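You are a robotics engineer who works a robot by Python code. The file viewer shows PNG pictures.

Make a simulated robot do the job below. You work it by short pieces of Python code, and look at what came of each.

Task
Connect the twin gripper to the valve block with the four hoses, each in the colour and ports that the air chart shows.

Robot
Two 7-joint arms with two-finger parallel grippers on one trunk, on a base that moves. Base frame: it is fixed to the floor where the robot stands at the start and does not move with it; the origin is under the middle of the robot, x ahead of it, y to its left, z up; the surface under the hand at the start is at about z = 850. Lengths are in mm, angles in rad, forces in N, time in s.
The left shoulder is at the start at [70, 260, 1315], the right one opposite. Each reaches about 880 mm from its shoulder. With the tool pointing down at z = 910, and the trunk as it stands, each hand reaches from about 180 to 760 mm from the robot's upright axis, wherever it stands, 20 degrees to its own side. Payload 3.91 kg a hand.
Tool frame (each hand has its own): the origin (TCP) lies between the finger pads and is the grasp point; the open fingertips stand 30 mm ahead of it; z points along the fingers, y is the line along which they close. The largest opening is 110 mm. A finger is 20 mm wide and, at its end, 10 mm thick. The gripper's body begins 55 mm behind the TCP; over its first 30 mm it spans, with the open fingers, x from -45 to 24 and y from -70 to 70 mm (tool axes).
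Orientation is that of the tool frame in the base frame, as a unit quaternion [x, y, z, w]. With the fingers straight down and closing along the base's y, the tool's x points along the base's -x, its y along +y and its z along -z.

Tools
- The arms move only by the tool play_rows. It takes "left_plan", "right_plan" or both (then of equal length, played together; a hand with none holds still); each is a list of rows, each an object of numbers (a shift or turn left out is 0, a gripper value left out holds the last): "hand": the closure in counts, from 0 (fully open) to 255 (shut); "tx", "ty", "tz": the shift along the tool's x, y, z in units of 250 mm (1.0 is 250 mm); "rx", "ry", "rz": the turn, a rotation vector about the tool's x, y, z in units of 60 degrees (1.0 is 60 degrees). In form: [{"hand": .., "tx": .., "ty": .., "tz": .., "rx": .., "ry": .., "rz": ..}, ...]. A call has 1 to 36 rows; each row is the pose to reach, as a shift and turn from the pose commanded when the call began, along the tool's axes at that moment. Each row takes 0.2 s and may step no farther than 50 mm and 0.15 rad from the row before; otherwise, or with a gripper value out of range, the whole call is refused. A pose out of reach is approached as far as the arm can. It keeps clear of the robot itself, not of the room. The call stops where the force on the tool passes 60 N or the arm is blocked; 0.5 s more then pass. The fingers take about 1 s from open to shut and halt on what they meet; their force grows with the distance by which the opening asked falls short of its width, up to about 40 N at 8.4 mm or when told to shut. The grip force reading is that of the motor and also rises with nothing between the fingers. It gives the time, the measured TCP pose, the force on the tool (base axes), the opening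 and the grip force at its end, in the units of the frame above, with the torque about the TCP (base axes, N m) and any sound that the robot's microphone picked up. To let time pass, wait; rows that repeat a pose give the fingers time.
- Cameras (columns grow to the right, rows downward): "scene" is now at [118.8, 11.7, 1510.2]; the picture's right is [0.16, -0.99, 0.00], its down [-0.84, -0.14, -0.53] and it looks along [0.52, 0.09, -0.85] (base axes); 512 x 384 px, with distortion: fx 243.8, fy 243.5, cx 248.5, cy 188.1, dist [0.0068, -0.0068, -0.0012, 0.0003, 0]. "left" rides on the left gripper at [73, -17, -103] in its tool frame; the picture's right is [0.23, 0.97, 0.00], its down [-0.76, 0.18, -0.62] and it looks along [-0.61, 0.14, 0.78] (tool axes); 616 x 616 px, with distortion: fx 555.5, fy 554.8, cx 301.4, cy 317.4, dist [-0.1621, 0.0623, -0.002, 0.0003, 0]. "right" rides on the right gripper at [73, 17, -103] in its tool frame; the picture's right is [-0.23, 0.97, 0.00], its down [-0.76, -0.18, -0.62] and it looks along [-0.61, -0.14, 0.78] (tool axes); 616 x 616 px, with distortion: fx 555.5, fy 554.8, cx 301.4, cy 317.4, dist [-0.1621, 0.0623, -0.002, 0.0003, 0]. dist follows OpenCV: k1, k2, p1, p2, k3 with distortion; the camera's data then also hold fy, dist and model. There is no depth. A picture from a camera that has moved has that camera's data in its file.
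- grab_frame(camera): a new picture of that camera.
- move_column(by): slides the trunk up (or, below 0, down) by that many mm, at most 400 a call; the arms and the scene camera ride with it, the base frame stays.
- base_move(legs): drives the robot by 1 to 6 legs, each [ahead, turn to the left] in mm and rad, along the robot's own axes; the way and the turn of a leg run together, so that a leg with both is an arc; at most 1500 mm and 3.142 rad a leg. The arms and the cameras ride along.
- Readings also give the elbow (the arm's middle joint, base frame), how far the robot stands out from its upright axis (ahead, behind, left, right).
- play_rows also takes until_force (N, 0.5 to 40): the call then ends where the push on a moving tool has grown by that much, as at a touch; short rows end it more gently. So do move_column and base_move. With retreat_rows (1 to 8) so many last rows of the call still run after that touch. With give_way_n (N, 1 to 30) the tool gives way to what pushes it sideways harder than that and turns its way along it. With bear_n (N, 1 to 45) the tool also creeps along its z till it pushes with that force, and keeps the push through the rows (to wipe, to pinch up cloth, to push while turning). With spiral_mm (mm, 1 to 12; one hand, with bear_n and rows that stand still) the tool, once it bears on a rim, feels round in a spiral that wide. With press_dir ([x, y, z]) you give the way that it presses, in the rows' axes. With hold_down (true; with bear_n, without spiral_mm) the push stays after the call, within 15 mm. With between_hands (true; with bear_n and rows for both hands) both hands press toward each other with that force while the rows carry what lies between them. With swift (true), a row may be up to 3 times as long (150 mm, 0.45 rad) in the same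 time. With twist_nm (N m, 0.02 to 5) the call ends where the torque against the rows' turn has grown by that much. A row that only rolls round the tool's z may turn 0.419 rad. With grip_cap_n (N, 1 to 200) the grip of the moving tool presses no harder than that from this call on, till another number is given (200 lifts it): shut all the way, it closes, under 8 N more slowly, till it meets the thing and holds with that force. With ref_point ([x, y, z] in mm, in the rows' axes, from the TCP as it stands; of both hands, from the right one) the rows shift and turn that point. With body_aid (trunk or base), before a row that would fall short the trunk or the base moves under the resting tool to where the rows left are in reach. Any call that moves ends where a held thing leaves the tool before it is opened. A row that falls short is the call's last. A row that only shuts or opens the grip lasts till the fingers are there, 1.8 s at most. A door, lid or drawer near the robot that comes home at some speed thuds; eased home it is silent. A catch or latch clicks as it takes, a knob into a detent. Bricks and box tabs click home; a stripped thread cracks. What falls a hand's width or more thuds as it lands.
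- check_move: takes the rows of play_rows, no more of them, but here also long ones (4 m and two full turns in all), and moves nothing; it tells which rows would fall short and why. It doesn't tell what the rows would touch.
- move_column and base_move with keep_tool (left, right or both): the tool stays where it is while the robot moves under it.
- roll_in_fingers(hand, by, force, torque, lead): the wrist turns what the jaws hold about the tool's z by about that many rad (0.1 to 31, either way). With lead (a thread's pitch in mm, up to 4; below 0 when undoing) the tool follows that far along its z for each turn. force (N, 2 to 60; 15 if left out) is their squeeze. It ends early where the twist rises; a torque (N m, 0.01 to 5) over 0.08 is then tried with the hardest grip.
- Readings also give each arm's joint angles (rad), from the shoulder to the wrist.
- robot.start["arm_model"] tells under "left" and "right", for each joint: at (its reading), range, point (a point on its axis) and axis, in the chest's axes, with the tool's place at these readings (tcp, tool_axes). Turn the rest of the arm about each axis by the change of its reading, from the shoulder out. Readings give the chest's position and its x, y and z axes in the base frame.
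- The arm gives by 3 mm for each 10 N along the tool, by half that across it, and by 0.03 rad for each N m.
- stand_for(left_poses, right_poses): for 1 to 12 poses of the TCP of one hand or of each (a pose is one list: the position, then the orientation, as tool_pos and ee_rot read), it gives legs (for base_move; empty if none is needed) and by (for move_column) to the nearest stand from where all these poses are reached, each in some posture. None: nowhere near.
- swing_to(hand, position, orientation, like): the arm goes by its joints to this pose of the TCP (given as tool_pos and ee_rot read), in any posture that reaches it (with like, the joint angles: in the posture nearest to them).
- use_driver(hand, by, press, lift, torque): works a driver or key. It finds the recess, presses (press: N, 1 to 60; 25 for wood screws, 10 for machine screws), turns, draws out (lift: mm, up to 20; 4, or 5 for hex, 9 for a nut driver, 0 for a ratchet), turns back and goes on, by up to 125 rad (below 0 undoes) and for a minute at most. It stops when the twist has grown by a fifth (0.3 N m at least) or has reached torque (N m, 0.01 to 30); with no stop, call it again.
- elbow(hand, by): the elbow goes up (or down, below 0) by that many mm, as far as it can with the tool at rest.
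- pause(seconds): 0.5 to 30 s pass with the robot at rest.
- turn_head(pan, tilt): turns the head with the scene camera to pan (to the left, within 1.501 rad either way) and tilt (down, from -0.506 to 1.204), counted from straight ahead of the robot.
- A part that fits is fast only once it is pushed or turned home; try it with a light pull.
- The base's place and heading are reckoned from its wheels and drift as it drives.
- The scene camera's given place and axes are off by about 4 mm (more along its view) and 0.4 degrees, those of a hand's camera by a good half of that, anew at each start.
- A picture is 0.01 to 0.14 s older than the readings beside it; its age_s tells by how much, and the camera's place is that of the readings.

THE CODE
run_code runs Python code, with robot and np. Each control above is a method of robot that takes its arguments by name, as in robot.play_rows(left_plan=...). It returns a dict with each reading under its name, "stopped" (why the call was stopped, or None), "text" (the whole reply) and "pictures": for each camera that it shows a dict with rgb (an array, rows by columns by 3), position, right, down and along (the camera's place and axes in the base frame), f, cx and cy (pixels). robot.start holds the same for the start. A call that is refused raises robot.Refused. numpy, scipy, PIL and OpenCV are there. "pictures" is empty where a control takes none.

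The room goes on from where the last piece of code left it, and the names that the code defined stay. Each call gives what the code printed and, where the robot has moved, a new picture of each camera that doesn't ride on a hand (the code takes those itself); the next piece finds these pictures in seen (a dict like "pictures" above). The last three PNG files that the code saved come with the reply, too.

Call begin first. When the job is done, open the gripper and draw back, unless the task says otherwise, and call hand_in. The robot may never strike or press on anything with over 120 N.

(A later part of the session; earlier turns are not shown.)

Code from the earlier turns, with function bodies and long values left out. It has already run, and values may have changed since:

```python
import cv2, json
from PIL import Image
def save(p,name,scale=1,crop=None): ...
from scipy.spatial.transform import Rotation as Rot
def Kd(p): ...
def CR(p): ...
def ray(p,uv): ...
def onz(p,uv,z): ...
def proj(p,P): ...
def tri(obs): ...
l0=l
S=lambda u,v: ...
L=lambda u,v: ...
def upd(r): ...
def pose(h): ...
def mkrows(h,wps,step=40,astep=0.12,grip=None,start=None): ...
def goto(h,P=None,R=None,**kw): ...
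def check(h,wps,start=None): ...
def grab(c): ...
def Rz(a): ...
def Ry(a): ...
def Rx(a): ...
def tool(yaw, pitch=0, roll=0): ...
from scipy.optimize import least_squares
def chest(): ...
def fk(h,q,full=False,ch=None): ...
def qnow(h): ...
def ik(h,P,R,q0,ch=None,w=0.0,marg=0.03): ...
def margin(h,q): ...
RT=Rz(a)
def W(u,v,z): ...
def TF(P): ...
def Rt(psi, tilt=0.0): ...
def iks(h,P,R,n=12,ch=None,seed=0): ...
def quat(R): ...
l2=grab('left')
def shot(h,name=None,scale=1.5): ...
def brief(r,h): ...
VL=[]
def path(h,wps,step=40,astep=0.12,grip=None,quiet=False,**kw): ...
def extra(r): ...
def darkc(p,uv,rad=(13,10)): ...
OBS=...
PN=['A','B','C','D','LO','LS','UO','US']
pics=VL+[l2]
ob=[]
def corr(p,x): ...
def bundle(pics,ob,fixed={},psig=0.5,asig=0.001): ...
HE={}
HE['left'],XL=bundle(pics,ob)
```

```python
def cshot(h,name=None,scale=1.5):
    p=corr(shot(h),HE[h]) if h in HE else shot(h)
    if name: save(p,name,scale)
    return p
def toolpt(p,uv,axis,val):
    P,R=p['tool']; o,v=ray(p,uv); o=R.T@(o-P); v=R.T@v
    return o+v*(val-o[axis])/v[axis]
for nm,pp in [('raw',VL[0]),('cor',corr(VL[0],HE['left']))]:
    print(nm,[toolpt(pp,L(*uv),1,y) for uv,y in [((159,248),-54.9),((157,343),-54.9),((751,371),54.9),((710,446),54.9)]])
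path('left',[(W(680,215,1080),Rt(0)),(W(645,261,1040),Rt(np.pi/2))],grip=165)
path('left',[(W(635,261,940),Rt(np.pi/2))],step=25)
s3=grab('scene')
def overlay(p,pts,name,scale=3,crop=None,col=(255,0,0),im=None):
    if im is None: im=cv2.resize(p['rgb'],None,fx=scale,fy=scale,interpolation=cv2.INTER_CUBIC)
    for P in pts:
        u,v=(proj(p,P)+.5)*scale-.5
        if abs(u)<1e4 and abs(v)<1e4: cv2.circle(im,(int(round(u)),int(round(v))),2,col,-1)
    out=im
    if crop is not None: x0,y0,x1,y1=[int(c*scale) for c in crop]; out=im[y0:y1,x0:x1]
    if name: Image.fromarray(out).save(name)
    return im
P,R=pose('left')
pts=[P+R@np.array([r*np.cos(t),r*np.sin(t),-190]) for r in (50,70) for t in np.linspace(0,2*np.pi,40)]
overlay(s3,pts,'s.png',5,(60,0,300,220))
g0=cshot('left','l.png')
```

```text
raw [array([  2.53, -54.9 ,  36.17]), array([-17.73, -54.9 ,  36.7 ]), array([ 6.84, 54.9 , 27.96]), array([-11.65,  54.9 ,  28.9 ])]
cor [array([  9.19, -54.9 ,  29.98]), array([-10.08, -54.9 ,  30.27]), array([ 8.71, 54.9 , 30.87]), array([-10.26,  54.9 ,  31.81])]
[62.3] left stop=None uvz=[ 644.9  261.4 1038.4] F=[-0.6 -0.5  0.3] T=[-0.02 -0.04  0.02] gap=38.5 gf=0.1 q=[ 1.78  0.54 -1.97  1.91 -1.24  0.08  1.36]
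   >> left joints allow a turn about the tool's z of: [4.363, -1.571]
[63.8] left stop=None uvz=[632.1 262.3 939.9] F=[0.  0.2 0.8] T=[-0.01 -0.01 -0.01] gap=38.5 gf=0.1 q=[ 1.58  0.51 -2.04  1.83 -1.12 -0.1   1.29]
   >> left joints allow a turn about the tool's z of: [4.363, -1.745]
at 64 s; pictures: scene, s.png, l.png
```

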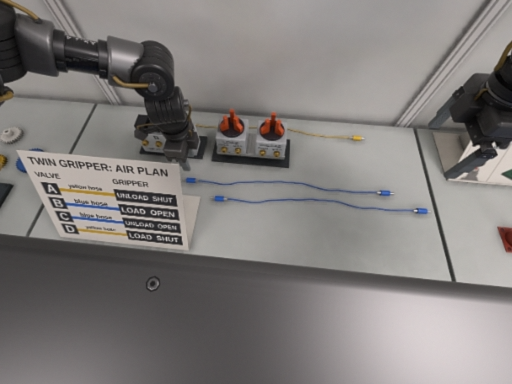

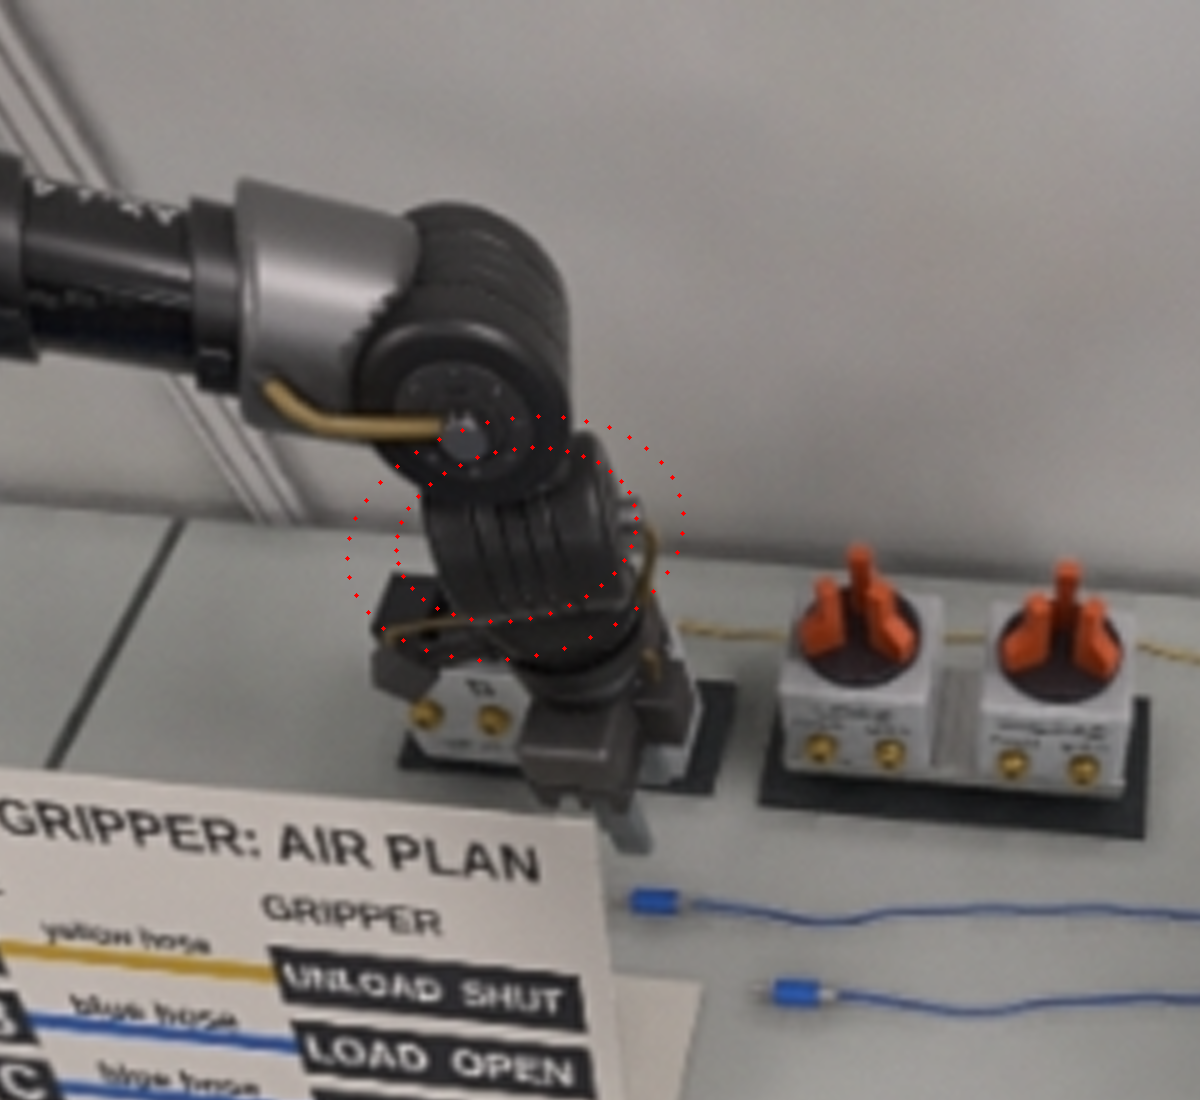

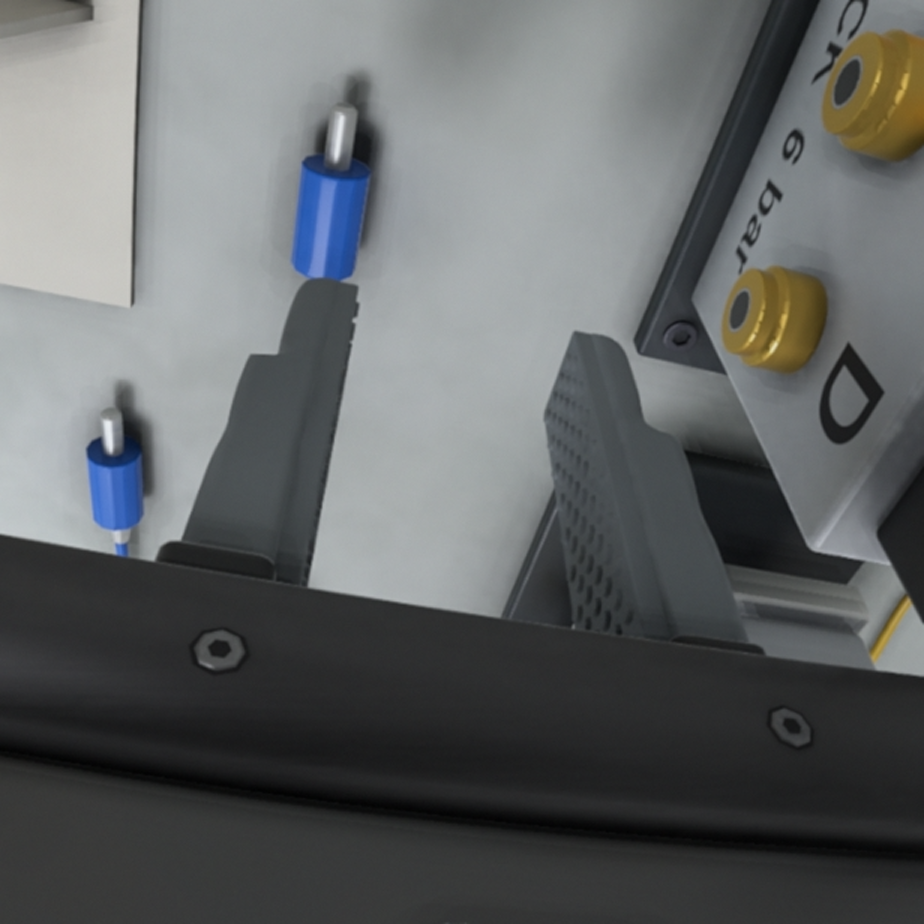

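```python
def colmask(rgb,col):
    im=rgb.astype(float); R,G,B=im[...,0],im[...,1],im[...,2]
    if col=='b': return (B-R)/(B+R+20)
    return (np.minimum(R,G*1.3)-B)/(R+B+20)
def sleeve_contour(p,col,uv,th=0.22,half=70,op=0):
    u,v=int(uv[0]),int(uv[1]); x0,y0=max(0,u-half),max(0,v-half)
    sub=p['rgb'][y0:v+half,x0:u+half]
    big=cv2.resize(sub,None,fx=3,fy=3,interpolation=cv2.INTER_CUBIC)
    m=(colmask(big,col)>th).astype(np.uint8)
    if op: m=cv2.morphologyEx(m,cv2.MORPH_OPEN,cv2.getStructuringElement(cv2.MORPH_ELLIPSE,(op,op)))
    n,lab,st,ce=cv2.connectedComponentsWithStats(m)
    dt=cv2.distanceTransform(m,cv2.DIST_L2,3)
    yy,xx=np.mgrid[:m.shape[0],:m.shape[1]]
    sc=dt-0.08*np.hypot(xx-(u-x0)*3,yy-(v-y0)*3)
    k=lab.flat[np.argmax(sc)]
    c=max(cv2.findContours((lab==k).astype(np.uint8),cv2.RETR_EXTERNAL,cv2.CHAIN_APPROX_NONE)[0],key=len)
    hull=cv2.convexHull(c); mm=np.zeros_like(m); cv2.fillConvexPoly(mm,hull,1)
    c=cv2.findContours(mm,cv2.RETR_EXTERNAL,cv2.CHAIN_APPROX_NONE)[0][0][::4,0].astype(float)
    return (c+.5)/3-.5+[x0,y0]
TH=np.linspace(0,2*np.pi,36,endpoint=False)
def circ(C,d,r):
    e1=np.cross(d,[0.01,0.02,1.]);e1/=np.linalg.norm(e1);e2=np.cross(d,e1)
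    return C+r*(np.cos(TH)[:,None]*e1+np.sin(TH)[:,None]*e2)
def sdist(poly,pts):
    h=poly[cv2.convexHull(poly.astype(np.float32),returnPoints=False)[:,0]]
    e=np.roll(h,-1,0)-h; n=np.c_[e[:,1],-e[:,0]]; n/=np.linalg.norm(n,axis=1)[:,None]+1e-12
    if ((h.mean(0)-h[0])@n[0])>0: n=-n
    return ((pts[:,None,:]-h[None])*n[None]).sum(2).max(1)
def dirv(yaw,pit): return RT@np.array([np.cos(yaw)*np.cos(pit),np.sin(yaw)*np.cos(pit),np.sin(pit)])
def cylres(p,c,C,d,r,Ln):
    return sdist(proj(p,np.r_[circ(C+d*Ln/2,d,r),circ(C-d*Ln/2,d,r)]),c)
cv=[corr(VL[i],HE['left']) for i in (1,2,8)]+[g0]
cs=[sleeve_contour(p,'b',proj(p,W(602,261,852))) for p in cv]
def f(x): return np.concatenate([cylres(p,c,W(*x[:3]),dirv(x[3],x[4]),x[5],x[6]) for p,c in zip(cv,cs)])
s=least_squares(f,[602,261,852,np.pi/2,0,8,26],loss='soft_l1',diff_step=1e-5,x_scale=[1,1,1,.05,.05,1,1]); print(s.x,np.degrees(s.x[3:5]),np.std(s.fun))
C=W(*s.x[:3]);d=dirv(*s.x[3:5])
def plugpts(C,d,r=8,Ln=26,tl=14,tr=3): return np.r_[circ(C+d*Ln/2,d,r),circ(C-d*Ln/2,d,r),circ(C+d*(Ln/2+tl),d,tr)[::3]]
tiles=[]
for p in cv:
    u,v=proj(p,C); im=overlay(p,plugpts(C,d,s.x[5],s.x[6]),None,4); u=int(max(u,70)*4);v=int(max(v,80)*4); tiles.append(im[v-300:v+200,u-250:u+250])
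Image.fromarray(np.vstack([np.hstack(tiles[:2]),np.hstack(tiles[2:])])).save('t.png')
```

```text
[602.31 259.99 852.92   1.59  -0.08   7.82  25.33] [91.28 -4.59] 1.4318851944746949
at 64 s; pictures: t.png
```

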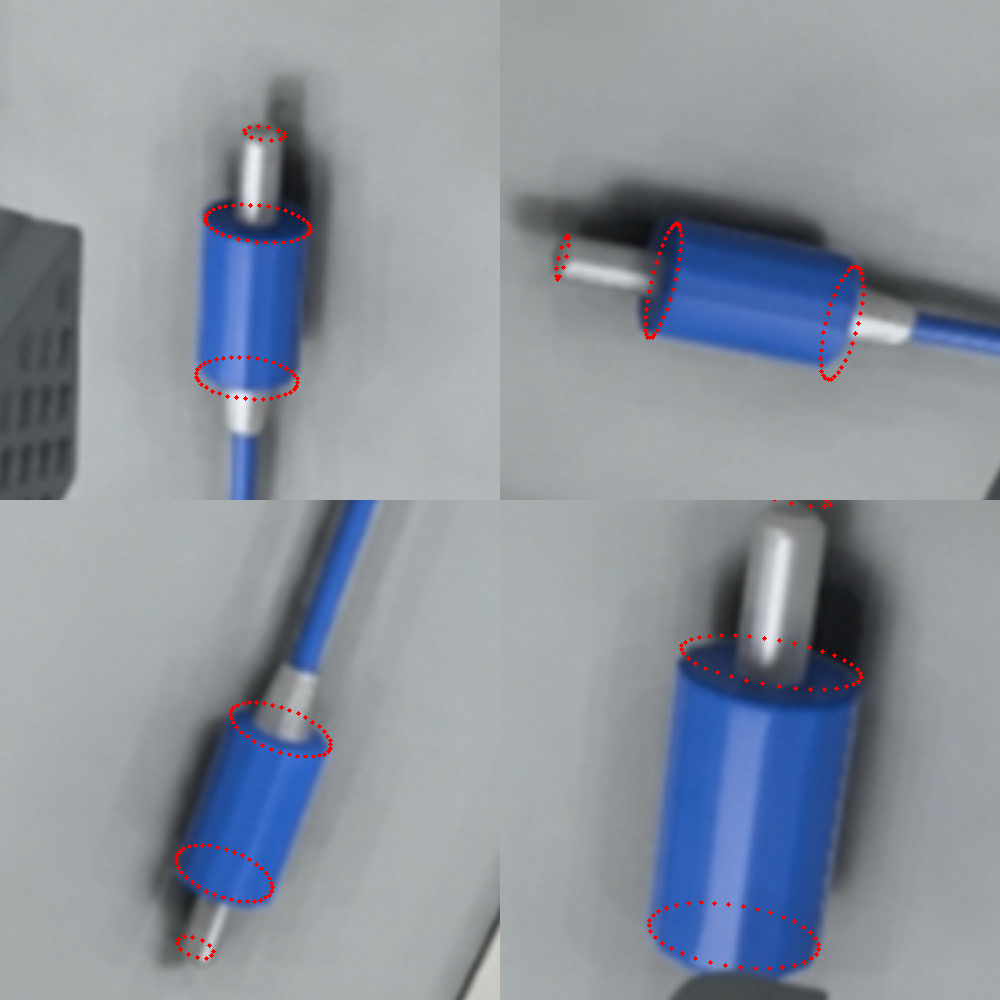

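```python
def extra(r):
    for ln in r['text'].split('\n'):
        if not ln.startswith(('clock','left_','right_','trunk travel','robot x','stands out','chest','head pan','left joints allow','right joints allow')): print('   >>',ln)
def fine(h,P,R,tol=0.5,n=3,**kw):
    for i in range(n):
        p,Rc=pose(h)
        e=np.linalg.norm(p-P); ea=np.linalg.norm(Rot.from_matrix(Rc.T@R).as_rotvec())
        if e<tol and ea<0.004: break
        path(h,[(P,R)],quiet=True,**kw)
    p,Rc=pose(h); print('fine',TF(p).round(1),'err',TF(p-P).round(1),Rot.from_matrix(Rc.T@R).as_rotvec().round(3))
def cnt(gap): return int(round(255*(1-gap/110)))
def f(x): return np.concatenate([cylres(p,c,W(*x[:3]),dirv(x[3],0),7.7,25.2) for p,c in zip(cv,cs)])
s=least_squares(f,[602,261,852,np.pi/2],loss='soft_l1',diff_step=1e-5,x_scale=[1,1,1,.05]); print(s.x,np.degrees(s.x[3]),np.std(s.fun))
u,v,z,yaw=s.x
G=np.array([u-2*np.cos(yaw),v-2*np.sin(yaw)])
path('left',[(W(G[0]+8,G[1],915),Rt(yaw))],grip=cnt(32),step=20)
fine('left',W(*G,900),Rt(yaw),step=15)
g1=cshot('left','l.png')
r=goto('left',W(*G,868),Rt(yaw),step=3,until_force=3)
g2=cshot('left','l2.png')
```

```text
[602.36 259.95 853.2    1.58] 90.61856179506499 1.4435757512801133
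[64.6] left stop=None uvz=[611.8 256.  916.6] F=[0.5 0.5 0.3] T=[ 0.01  0.01 -0.01] gap=31.7 gf=0.1 q=[ 1.52  0.51 -2.05  1.87 -1.1  -0.18  1.35]
fine [603.4 257.4 900.2] err [ 1.  -0.5  0.2] [ 0. -0.  0.]
[69.0] left stop=stopped in row 9 (left hand): the force on the tool changed by as much as was asked; the commanded pose now lies on the row's line, as far along as the tool got uvz=[602.7 258.2 879.9] F=[ 0.1 -0.2  0.8] T=[0.03 0.02 0.03] gap=31.7 gf=0.0 q=[ 1.44  0.51 -2.06  1.82 -1.06 -0.24  1.3 ]
   >> stopped in row 9 (left hand): the force on the tool changed by as much as was asked; the commanded pose now lies on the row's line, as far along as the tool got
at 69 s; pictures: scene, l.png, l2.png
```

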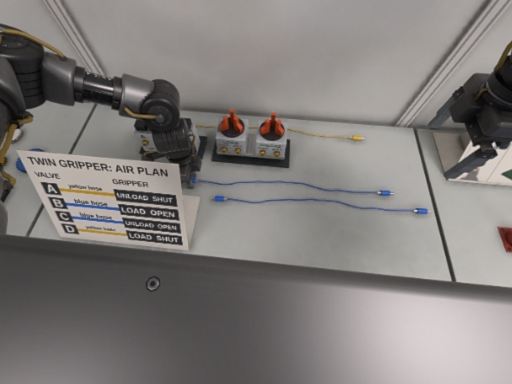

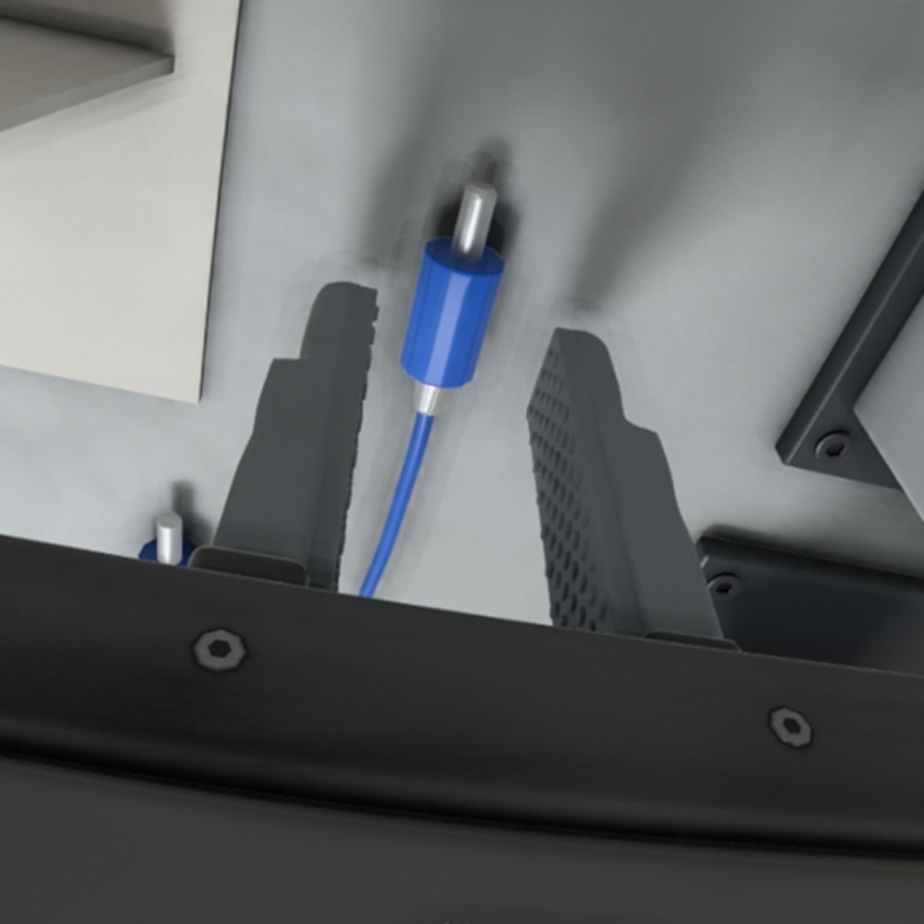

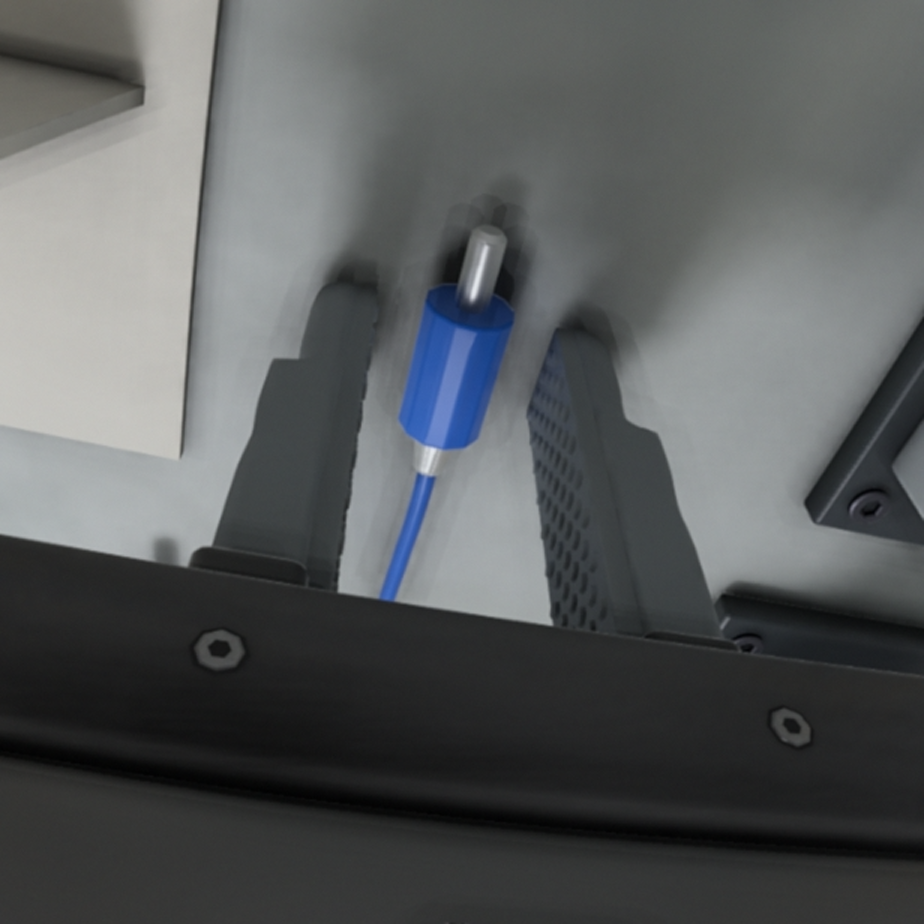

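```python
def rel(h,d,n=1,hold=0,quiet=False,**kw):
    # shift in table frame from the commanded pose
    p,R=pose(h); t=R.T@(RT@np.array(d,float))/250
    rows=[dict(tx=float(t[0]*i/n),ty=float(t[1]*i/n),tz=float(t[2]*i/n)) for i in range(1,n+1)]
    rows+= [dict(rows[-1]) for _ in range(hold)]
    r=upd(robot.play_rows(**{h+'_plan':rows},**kw))
    if not quiet: brief(r,h); extra(r)
    return r
for i in range(6):
    r=rel('left',(0,0,-1),hold=3)
    if r['left_force'][2]>5: break
```

```text
[69.9] left stop=None uvz=[602.7 258.2 879.9] F=[-0.2 -1.   2.7] T=[-0.03  0.05  0.03] gap=31.7 gf=0.1 q=[ 1.44  0.51 -2.06  1.82 -1.06 -0.24  1.3 ]
[70.8] left stop=None uvz=[602.7 258.2 879.9] F=[ 0.3 -1.4  4.5] T=[0.02 0.06 0.05] gap=31.7 gf=0.1 q=[ 1.44  0.51 -2.06  1.82 -1.06 -0.24  1.3 ]
[71.7] left stop=None uvz=[602.7 258.2 879.9] F=[-0.  -0.5  7.4] T=[0.01 0.09 0.04] gap=31.7 gf=0.1 q=[ 1.44  0.51 -2.06  1.82 -1.06 -0.24  1.3 ]
at 72 s; pictures: scene
```

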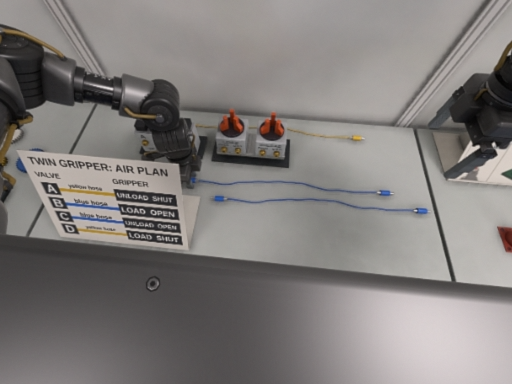

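```python
rel('left',(0,0,4.2),hold=2)
def grip(h,c,n=1,**kw):
    r=upd(robot.play_rows(**{h+'_plan':[dict(hand=c)]*n},**kw)); brief(r,h); extra(r); return r
g3=cshot('left')
grip('left',255,3)
g4=cshot('left','l.png')
ZG=TF(pose('left')[0])[2]
rel('left',(0,0,30),n=3,hold=1)
g5=cshot('left','l2.png')
for p in (g1,g2,g3):
    c=sleeve_contour(p,'b',proj(p,W(602,260,853)),half=90)
    def f(x): return cylres(p,c,W(*x[:3]),dirv(x[3],0),7.7,25.2)
    s=least_squares(f,[602,261,852,np.pi/2],loss='soft_l1',diff_step=1e-5,x_scale=[1,1,1,.05]); print(s.x,np.degrees(s.x[3]),np.std(s.fun))
```

```text
[72.5] left stop=None uvz=[602.1 259.6 880.6] F=[ 0.1 -0.8  0.7] T=[0.02 0.01 0.02] gap=31.7 gf=0.0 q=[ 1.44  0.51 -2.06  1.83 -1.06 -0.24  1.3 ]
[73.6] left stop=None uvz=[602.3 259.3 880.5] F=[0.7 0.4 0.3] T=[-0.01 -0.01 -0.03] gap=14.5 gf=39.9 q=[ 1.44  0.51 -2.06  1.83 -1.06 -0.24  1.3 ]
[74.6] left stop=None uvz=[601.4 260.7 911.9] F=[ 0.1  0.1 -0.5] T=[-0.01  0.03 -0.01] gap=14.5 gf=40.3 q=[ 1.5   0.53 -2.03  1.89 -1.12 -0.21  1.35]
[602.34 260.12 853.12   1.58] 90.79387100083778 0.35740810587985344
[603.93 261.31 853.68   1.58] 90.70482030430023 0.4197275106616854
[602.17 260.83 853.65   1.58] 90.75581168081297 0.3712300443159552
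at 75 s; pictures: scene, l.png, l2.png
```

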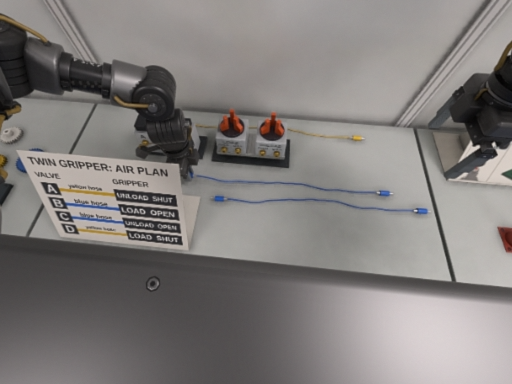

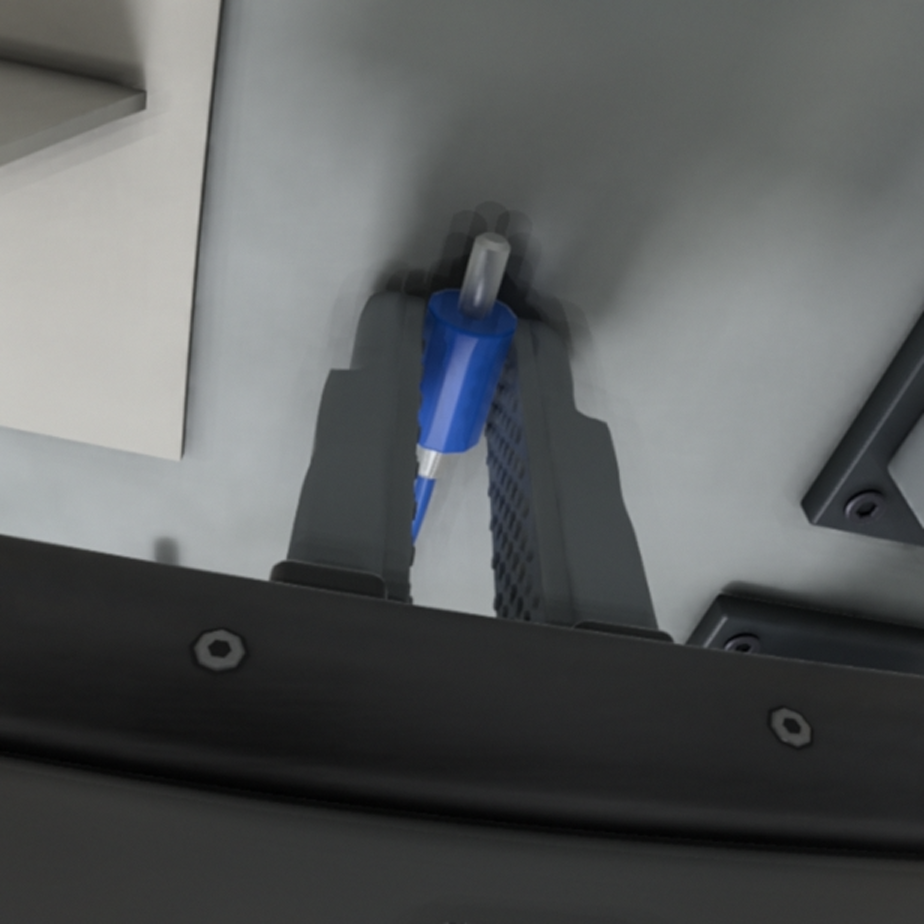

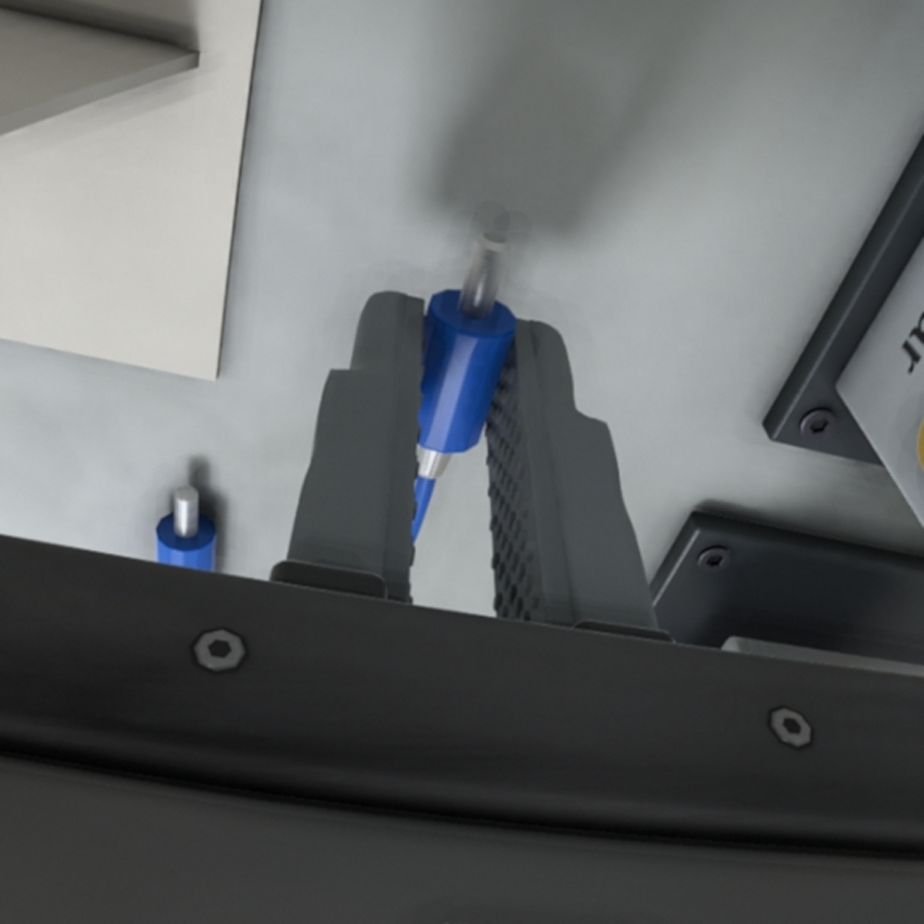

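```python
PORT={n:TF(XL[n]) for n in PN}
for n in PN: PORT[n][2]=906.8
for n,v in zip('ABCD',408.6-42*np.arange(4)): PORT[n][1]=v; PORT[n][0]=682
path('left',[(W(625,270,955),None),(W(630,324.6,955),Rt(0)),(W(640,324.6,934),None)],step=15,astep=0.1)
fine('left',W(646,324.6,933.7),Rt(0))
h0=cshot('left','l.png')
s3=grab('scene'); save(s3,'s.png',4,(80,60,440,260))
```

```text
[79.4] left stop=None uvz=[642.6 323.1 932.6] F=[-0.  -1.   0.4] T=[-0.02  0.03  0.02] gap=14.5 gf=40.2 q=[ 1.64  0.62 -2.15  1.8  -1.04 -0.06 -0.42]
fine [644.2 325.6 933.4] err [-1.8  1.  -0.3] [-0.  0. -0.]
at 81 s; pictures: scene, l.png, s.png
```

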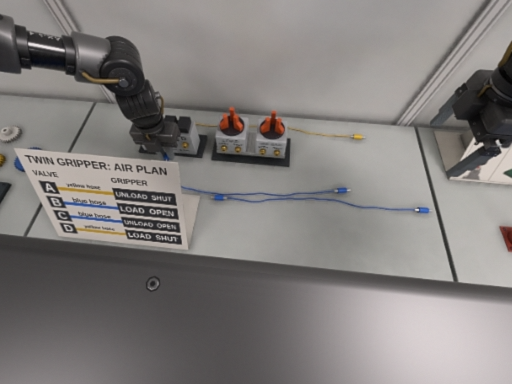

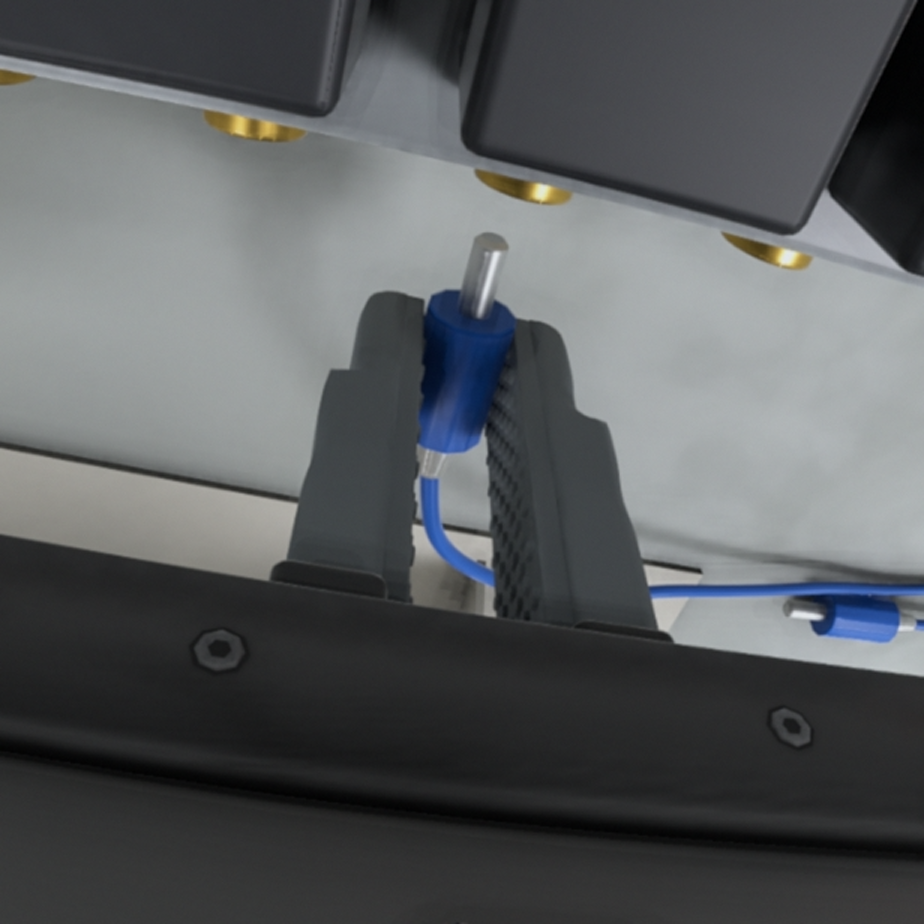

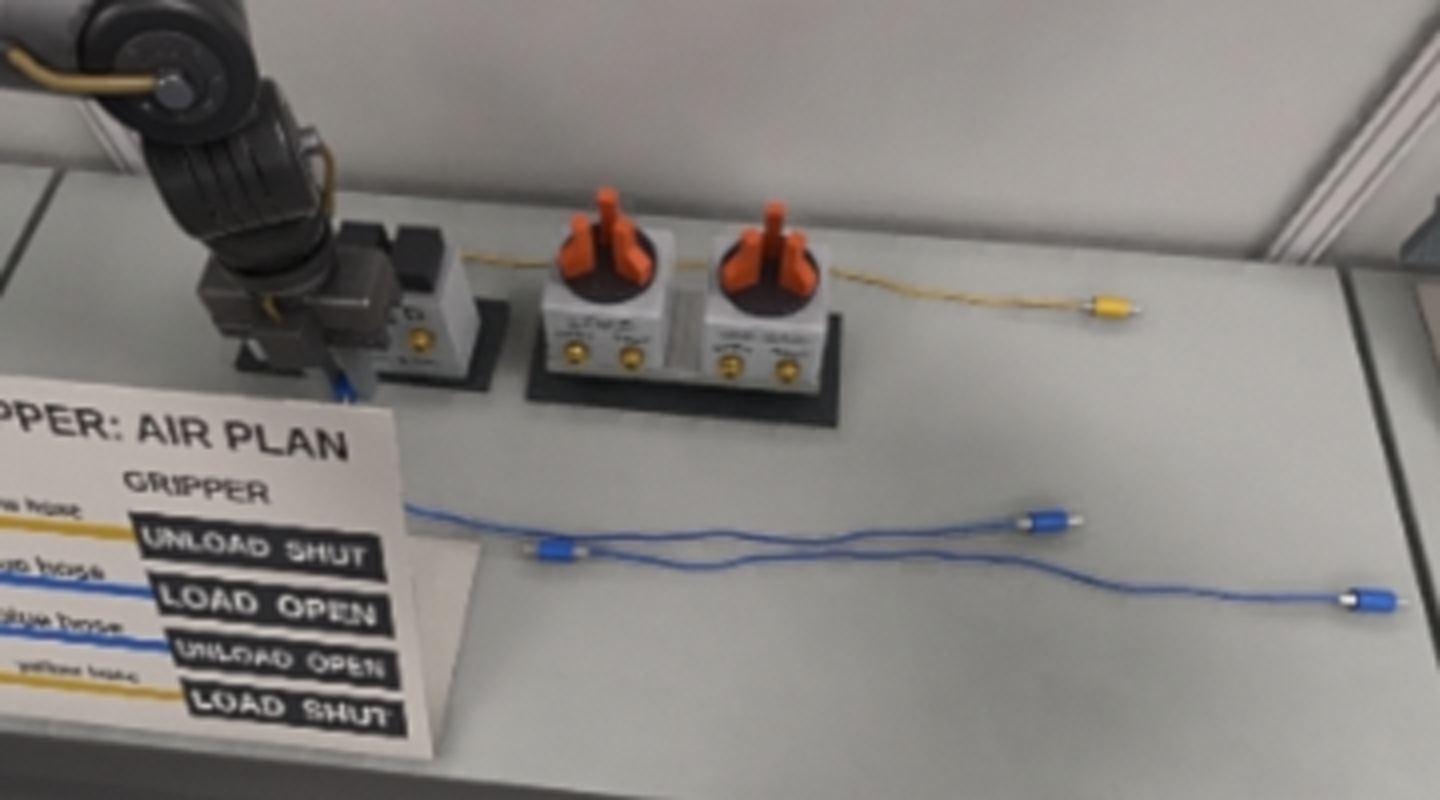

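```python
UD=dirv(0,0)
def portpts(P,r1=6.5,r2=9,l1=4,l2=12.5):
    C=W(*P); return np.r_[circ(C,UD,r1),circ(C+UD*l1,UD,r2),circ(C,UD,3)[::3]]
# calibrate the fitting's shape on an unobstructed view
tiles=[]
for p,n in ((g0,'C'),(g0,'D'),(corr(VL[1],HE['left']),'C'),(corr(VL[8],HE['left']),'C')):
    im=overlay(p,portpts(PORT[n]),None,5); u,v=proj(p,W(*PORT[n])); u=int(min(u,560)*5);v=int(max(v,55)*5); tiles.append(im[v-250:v+250,u-250:u+250])
Image.fromarray(np.vstack([np.hstack(tiles[:2]),np.hstack(tiles[2:])])).save('t.png')
P,R=h0['tool']
Ct=g4['tool'][1].T@(W(602.2,260.8,853.6)-g4['tool'][0]); print(Ct)
im=overlay(h0,np.concatenate([portpts(PORT[n]) for n in 'BCD']),None,4)
overlay(h0,plugpts(P+R@Ct,R[:,0],7.7,25.2),'l.png',4,(120,50,560,330),(0,255,0),im);
```

```text
[ 1.45 -0.1  26.9 ]
at 81 s; pictures: t.png, l.png
```

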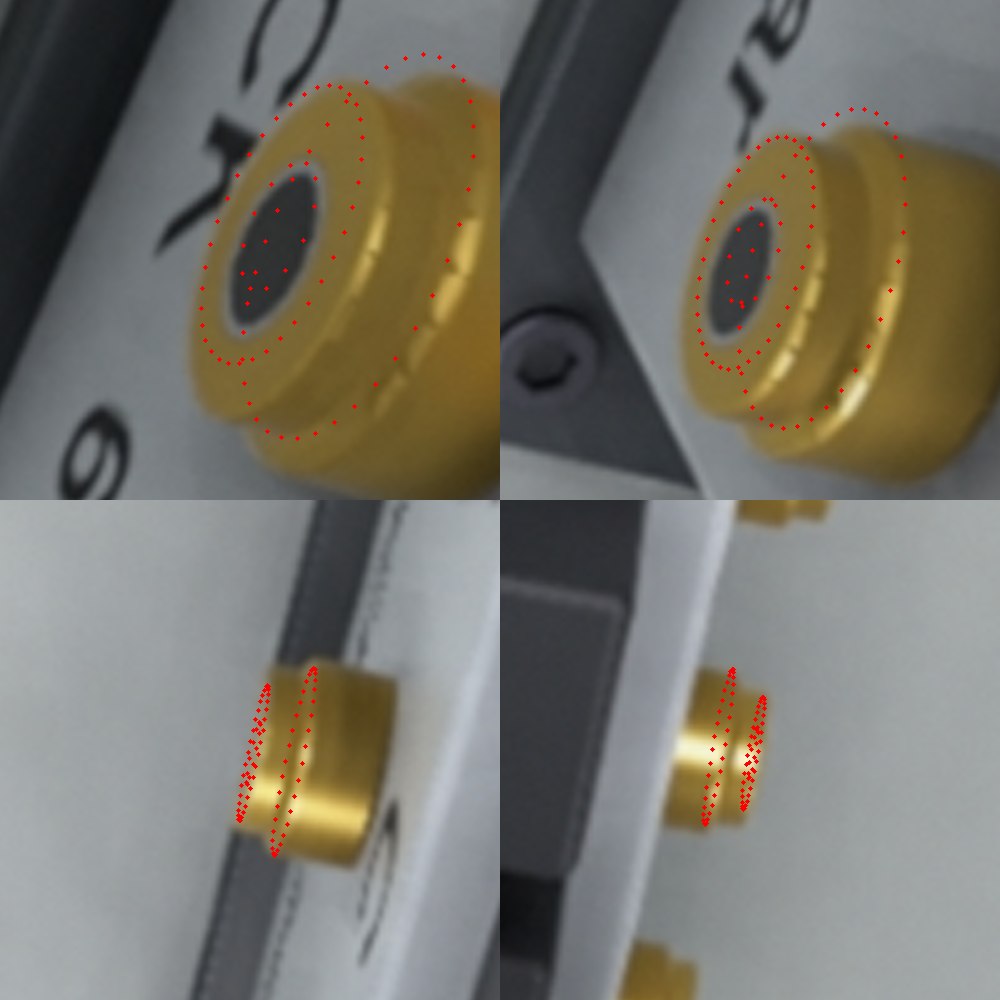

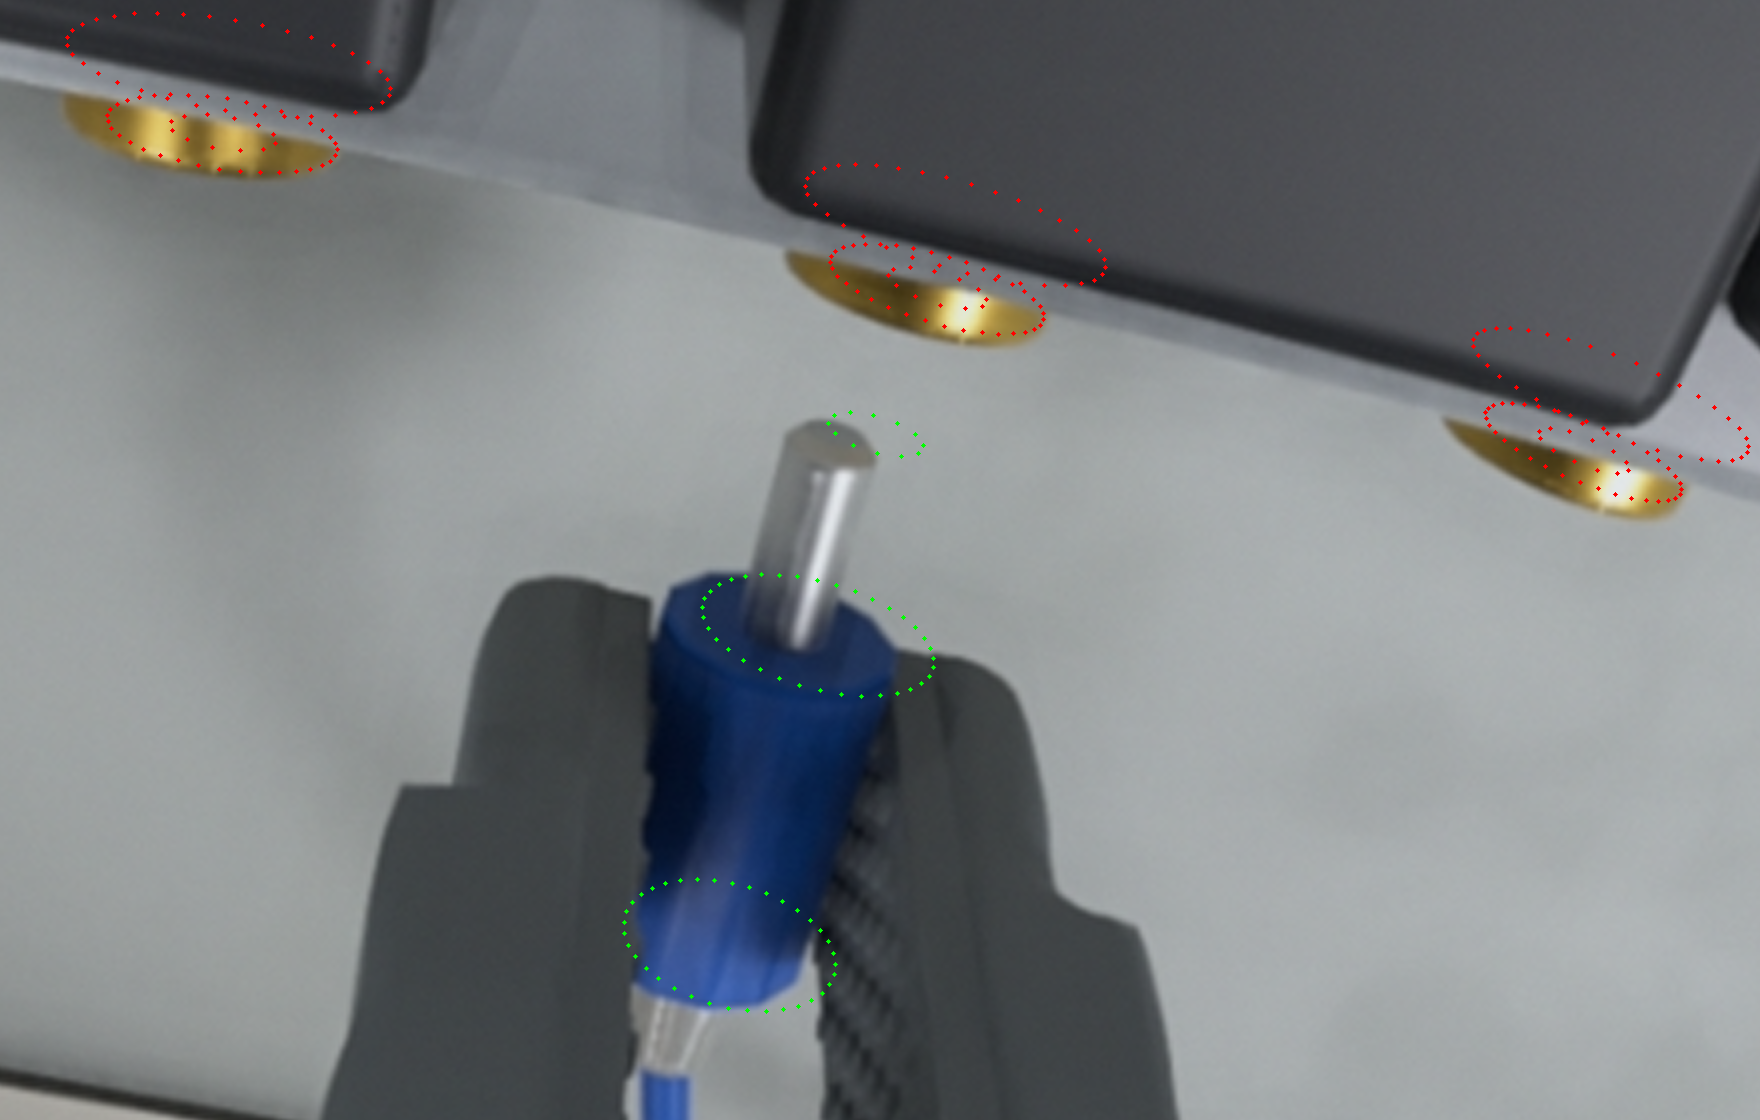

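```python
def settle(h=None,t=0.5):
    r=upd(robot.pause(seconds=t))
    if h: brief(r,h)
    return r
def camtool(p):
    P,R=p['tool']; return R.T@(p['position']-P),R.T@CR(p)
for p in VL[:3]+[l0 if 0 else VL[5]]: print(camtool(p)[0])
for i in range(3):
    settle('left'); p=shot('left'); print(camtool(p)[0],Rot.from_matrix(camtool(p)[1]).as_rotvec().round(4)*1000)
```

```text
[  71.01  -16.79 -102.44]
[  73.12  -15.53 -101.17]
[  74.2   -16.89 -102.45]
[  72.48  -16.51 -100.7 ]
[81.5] left stop=None uvz=[644.2 325.5 933.4] F=[-0.1 -0.3 -0.4] T=[-0.02  0.01  0.01] gap=14.5 gf=39.9 q=[ 1.64  0.63 -2.15  1.79 -1.04 -0.05 -0.43]
[  74.02  -18.97 -102.09] [-565.3 -450.1 1287.8]
[82.0] left stop=None uvz=[644.3 325.5 933.4] F=[-0.9 -0.6 -0.1] T=[0.   0.   0.01] gap=14.5 gf=39.2 q=[ 1.64  0.63 -2.15  1.79 -1.04 -0.05 -0.43]
[  73.92  -19.   -102.09] [-565.4 -450.2 1288. ]
[82.5] left stop=None uvz=[644.3 325.5 933.4] F=[ 1.   0.8 -0.2] T=[ 0.05 -0.01  0.01] gap=14.5 gf=40.2 q=[ 1.64  0.63 -2.15  1.79 -1.04 -0.05 -0.43]
[  73.92  -19.   -101.99] [-565.4 -450.2 1288. ]
at 82 s; pictures: scene
```

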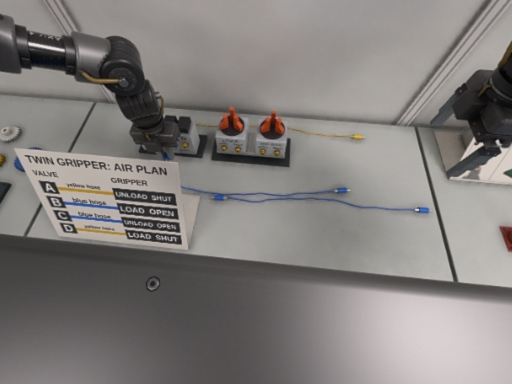

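```python
def brass_contour(p,uv,half=60,th=0.2):
    u,v=int(uv[0]),int(uv[1]); x0,y0=max(0,u-half),max(0,v-half)
    sub=p['rgb'][y0:v+half,x0:u+half]
    big=cv2.resize(sub,None,fx=3,fy=3,interpolation=cv2.INTER_CUBIC).astype(float)
    sc=(big[...,0]-big[...,2])
    m=(sc>0.5*max(40,np.percentile(sc[sc>20],25)) if (sc>20).any() else sc>20).astype(np.uint8)
    n,lab,st,ce=cv2.connectedComponentsWithStats(m)
    ks=[k for k in range(1,n) if st[k,4]>300]
    if not ks: return None
    k=min(ks,key=lambda k:np.hypot(ce[k][0]-(u-x0)*3,ce[k][1]-(v-y0)*3))
    c=max(cv2.findContours((lab==k).astype(np.uint8),cv2.RETR_EXTERNAL,cv2.CHAIN_APPROX_NONE)[0],key=len)[:,0].astype(float)
    t=np.roll(c,-6,0)-np.roll(c,6,0); nn=np.c_[-t[:,1],t[:,0]]; nn/=np.linalg.norm(nn,axis=1)[:,None]+1e-9
    if ((c-c.mean(0))*nn).sum()<0: nn=-nn
    ok=(c[:,0]>2)&(c[:,1]>2)&(c[:,0]<m.shape[1]-3)&(c[:,1]<m.shape[0]-3)
    c=(c+.5)/3-.5+[x0,y0]
    return c[ok][::3],nn[ok][::3]
SH=[7.6,9.3,4,12.5]
def portres(p,c,P,sh=None):
    r1,r2,l1,l2=SH if sh is None else sh; C=W(*P)
    a1=sdist(proj(p,np.r_[circ(C,UD,r1),circ(C+UD*l1,UD,r1)]),c)
    a2=sdist(proj(p,np.r_[circ(C+UD*l1,UD,r2),circ(C+UD*l2,UD,r2)]),c)
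    return np.minimum(a1,a2)
data=[]
for p,ns in ((corr(VL[0],HE['left']),'ABCD'),(corr(VL[3],HE['left']),'ABCD'),(corr(VL[4],HE['left']),['LO','LS']),(corr(VL[5],HE['left']),['UO','US']),(g0,'D'),(corr(VL[1],HE['left']),'BCD')):
    for n in ns: data.append((p,n,brass_contour(p,proj(p,W(*PORT[n])+UD*5),45)[0]))
def f(x): return np.concatenate([portres(p,c,PORT[n]+np.r_[x[4+2*i:6+2*i],0],x[:4]) for i,(p,n,c) in enumerate(data)])
s=least_squares(f,np.r_[SH,np.zeros(2*len(data))+0.01],loss='soft_l1',diff_step=None); print(s.x[:4],np.std(s.fun)); print([(n,s.x[4+2*i:6+2*i].round(1).tolist()) for i,(p,n,c) in enumerate(data)])
SH=s.x[:4].tolist()
```

```text
[ 7.94  9.12  3.68 11.5 ] 0.3307286731162869
[('A', [2.0, 0.4]), ('B', [1.6, 0.4]), ('C', [1.3, 0.5]), ('D', [0.9, 0.6]), ('A', [1.1, -0.3]), ('B', [0.8, -0.3]), ('C', [0.5, -0.2]), ('D', [0.2, -0.2]), ('LO', [-0.0, -0.5]), ('LS', [-0.0, -0.3]), ('UO', [0.8, -0.2]), ('US', [1.0, -0.3]), ('D', [0.5, -1.4]), ('B', [0.7, 0.3]), ('C', [0.2, 0.5]), ('D', [-0.2, 0.6])]
at 82 s; pictures: none, as the robot has not moved
```

```python
for n,du in zip('ABCD',(1.3,1.0,0.6,0.3)): PORT[n][0]+=du
PSI=-0.009; UD=dirv(PSI,0)
def fitplug(p,col,guess,yaw,z=None,half=90,op=0):
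    c=sleeve_contour(p,col,proj(p,W(*guess)),half=half,op=op)
    if z is None:
        f=lambda x: cylres(p,c,W(*x[:3]),dirv(x[3],0),7.7,25.2)
        s=least_squares(f,[*guess,yaw],loss='soft_l1',diff_step=1e-5,x_scale=[1,1,1,.05]); x=s.x
    else:
        f=lambda x: cylres(p,c,W(x[0],x[1],z),dirv(x[2],0),7.7,25.2)
        s=least_squares(f,[*guess[:2],yaw+1e-3],loss='soft_l1',x_scale=[1,1,.05]); x=np.r_[s.x[:2],z,s.x[2]]
    print('plug fit',x[:3].round(1),'yaw',np.degrees(x[3]).round(1),'rms',np.std(s.fun).round(2))
    return x
def tocam(p,C,d): return CR(p).T@(C-p['position']),CR(p).T@d
def fromcam(p,Cc,dc): return p['position']+CR(p)@Cc,CR(p)@dc
x=fitplug(g3,'b',(602,260,853),np.pi/2)
INH=tocam(g3,W(*x[:3]),dirv(x[3],0))
def fitports(p,ns,freez=True):
    dat=[]
    for n in ns:
        uv=proj(p,W(*PORT[n]))
        if not(25<uv[0]<590 and 5<uv[1]<400): continue
        r=brass_contour(p,uv,60)
        if r is None: continue
        c,nn=r; ax=proj(p,W(*PORT[n])-UD*3)-uv; ax/=np.linalg.norm(ax)
        k=(nn@ax)>-0.15
        if k.sum()>10 and np.linalg.norm(c.mean(0)-uv)<35: dat.append((n,c[k]))
    f=lambda x: np.r_[np.concatenate([portres(p,c,PORT[n]+x) for n,c in dat]),x[2]*(1 if freez else 100)]
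    s=least_squares(f,[.01,.01,.01],loss='soft_l1',f_scale=0.7)
    print('ports',[n for n,c in dat],'shift',s.x.round(2),'rms',np.std(s.fun).round(2))
    return s.x
def align(h,n,ns,name='l.png',freez=True,p=None):
    if p is None: p=cshot(h)
    dx=fitports(p,ns,freez)
    C,d=fromcam(p,*INH); tip=TF(C+d*26.6); dd=TF(d)
    e=PORT[n]+dx-tip
    print('tip',tip.round(1),'dir',dd.round(3).tolist(),'port-tip',e.round(1))
    im=overlay(p,np.concatenate([portpts(PORT[m]+dx,SH[0],SH[1],SH[2]) for m in ns]),None,3)
    overlay(p,plugpts(C,d,7.7,25.2),name,3,(100,30,560,350),(0,255,0),im)
    return e,dx,p
e,dx,p=align('left','C','BCD')
```

```text
plug fit [602.2 260.8 853.6] yaw 90.8 rms 0.37
ports ['B', 'C', 'D'] shift [-1.01  1.19 -0.28] rms 1.49
tip [671.9 328.5 906.2] dir [1.0, -0.003, -0.003] port-tip [ 9.7 -2.7  0.3]
at 82 s; pictures: l.png
```

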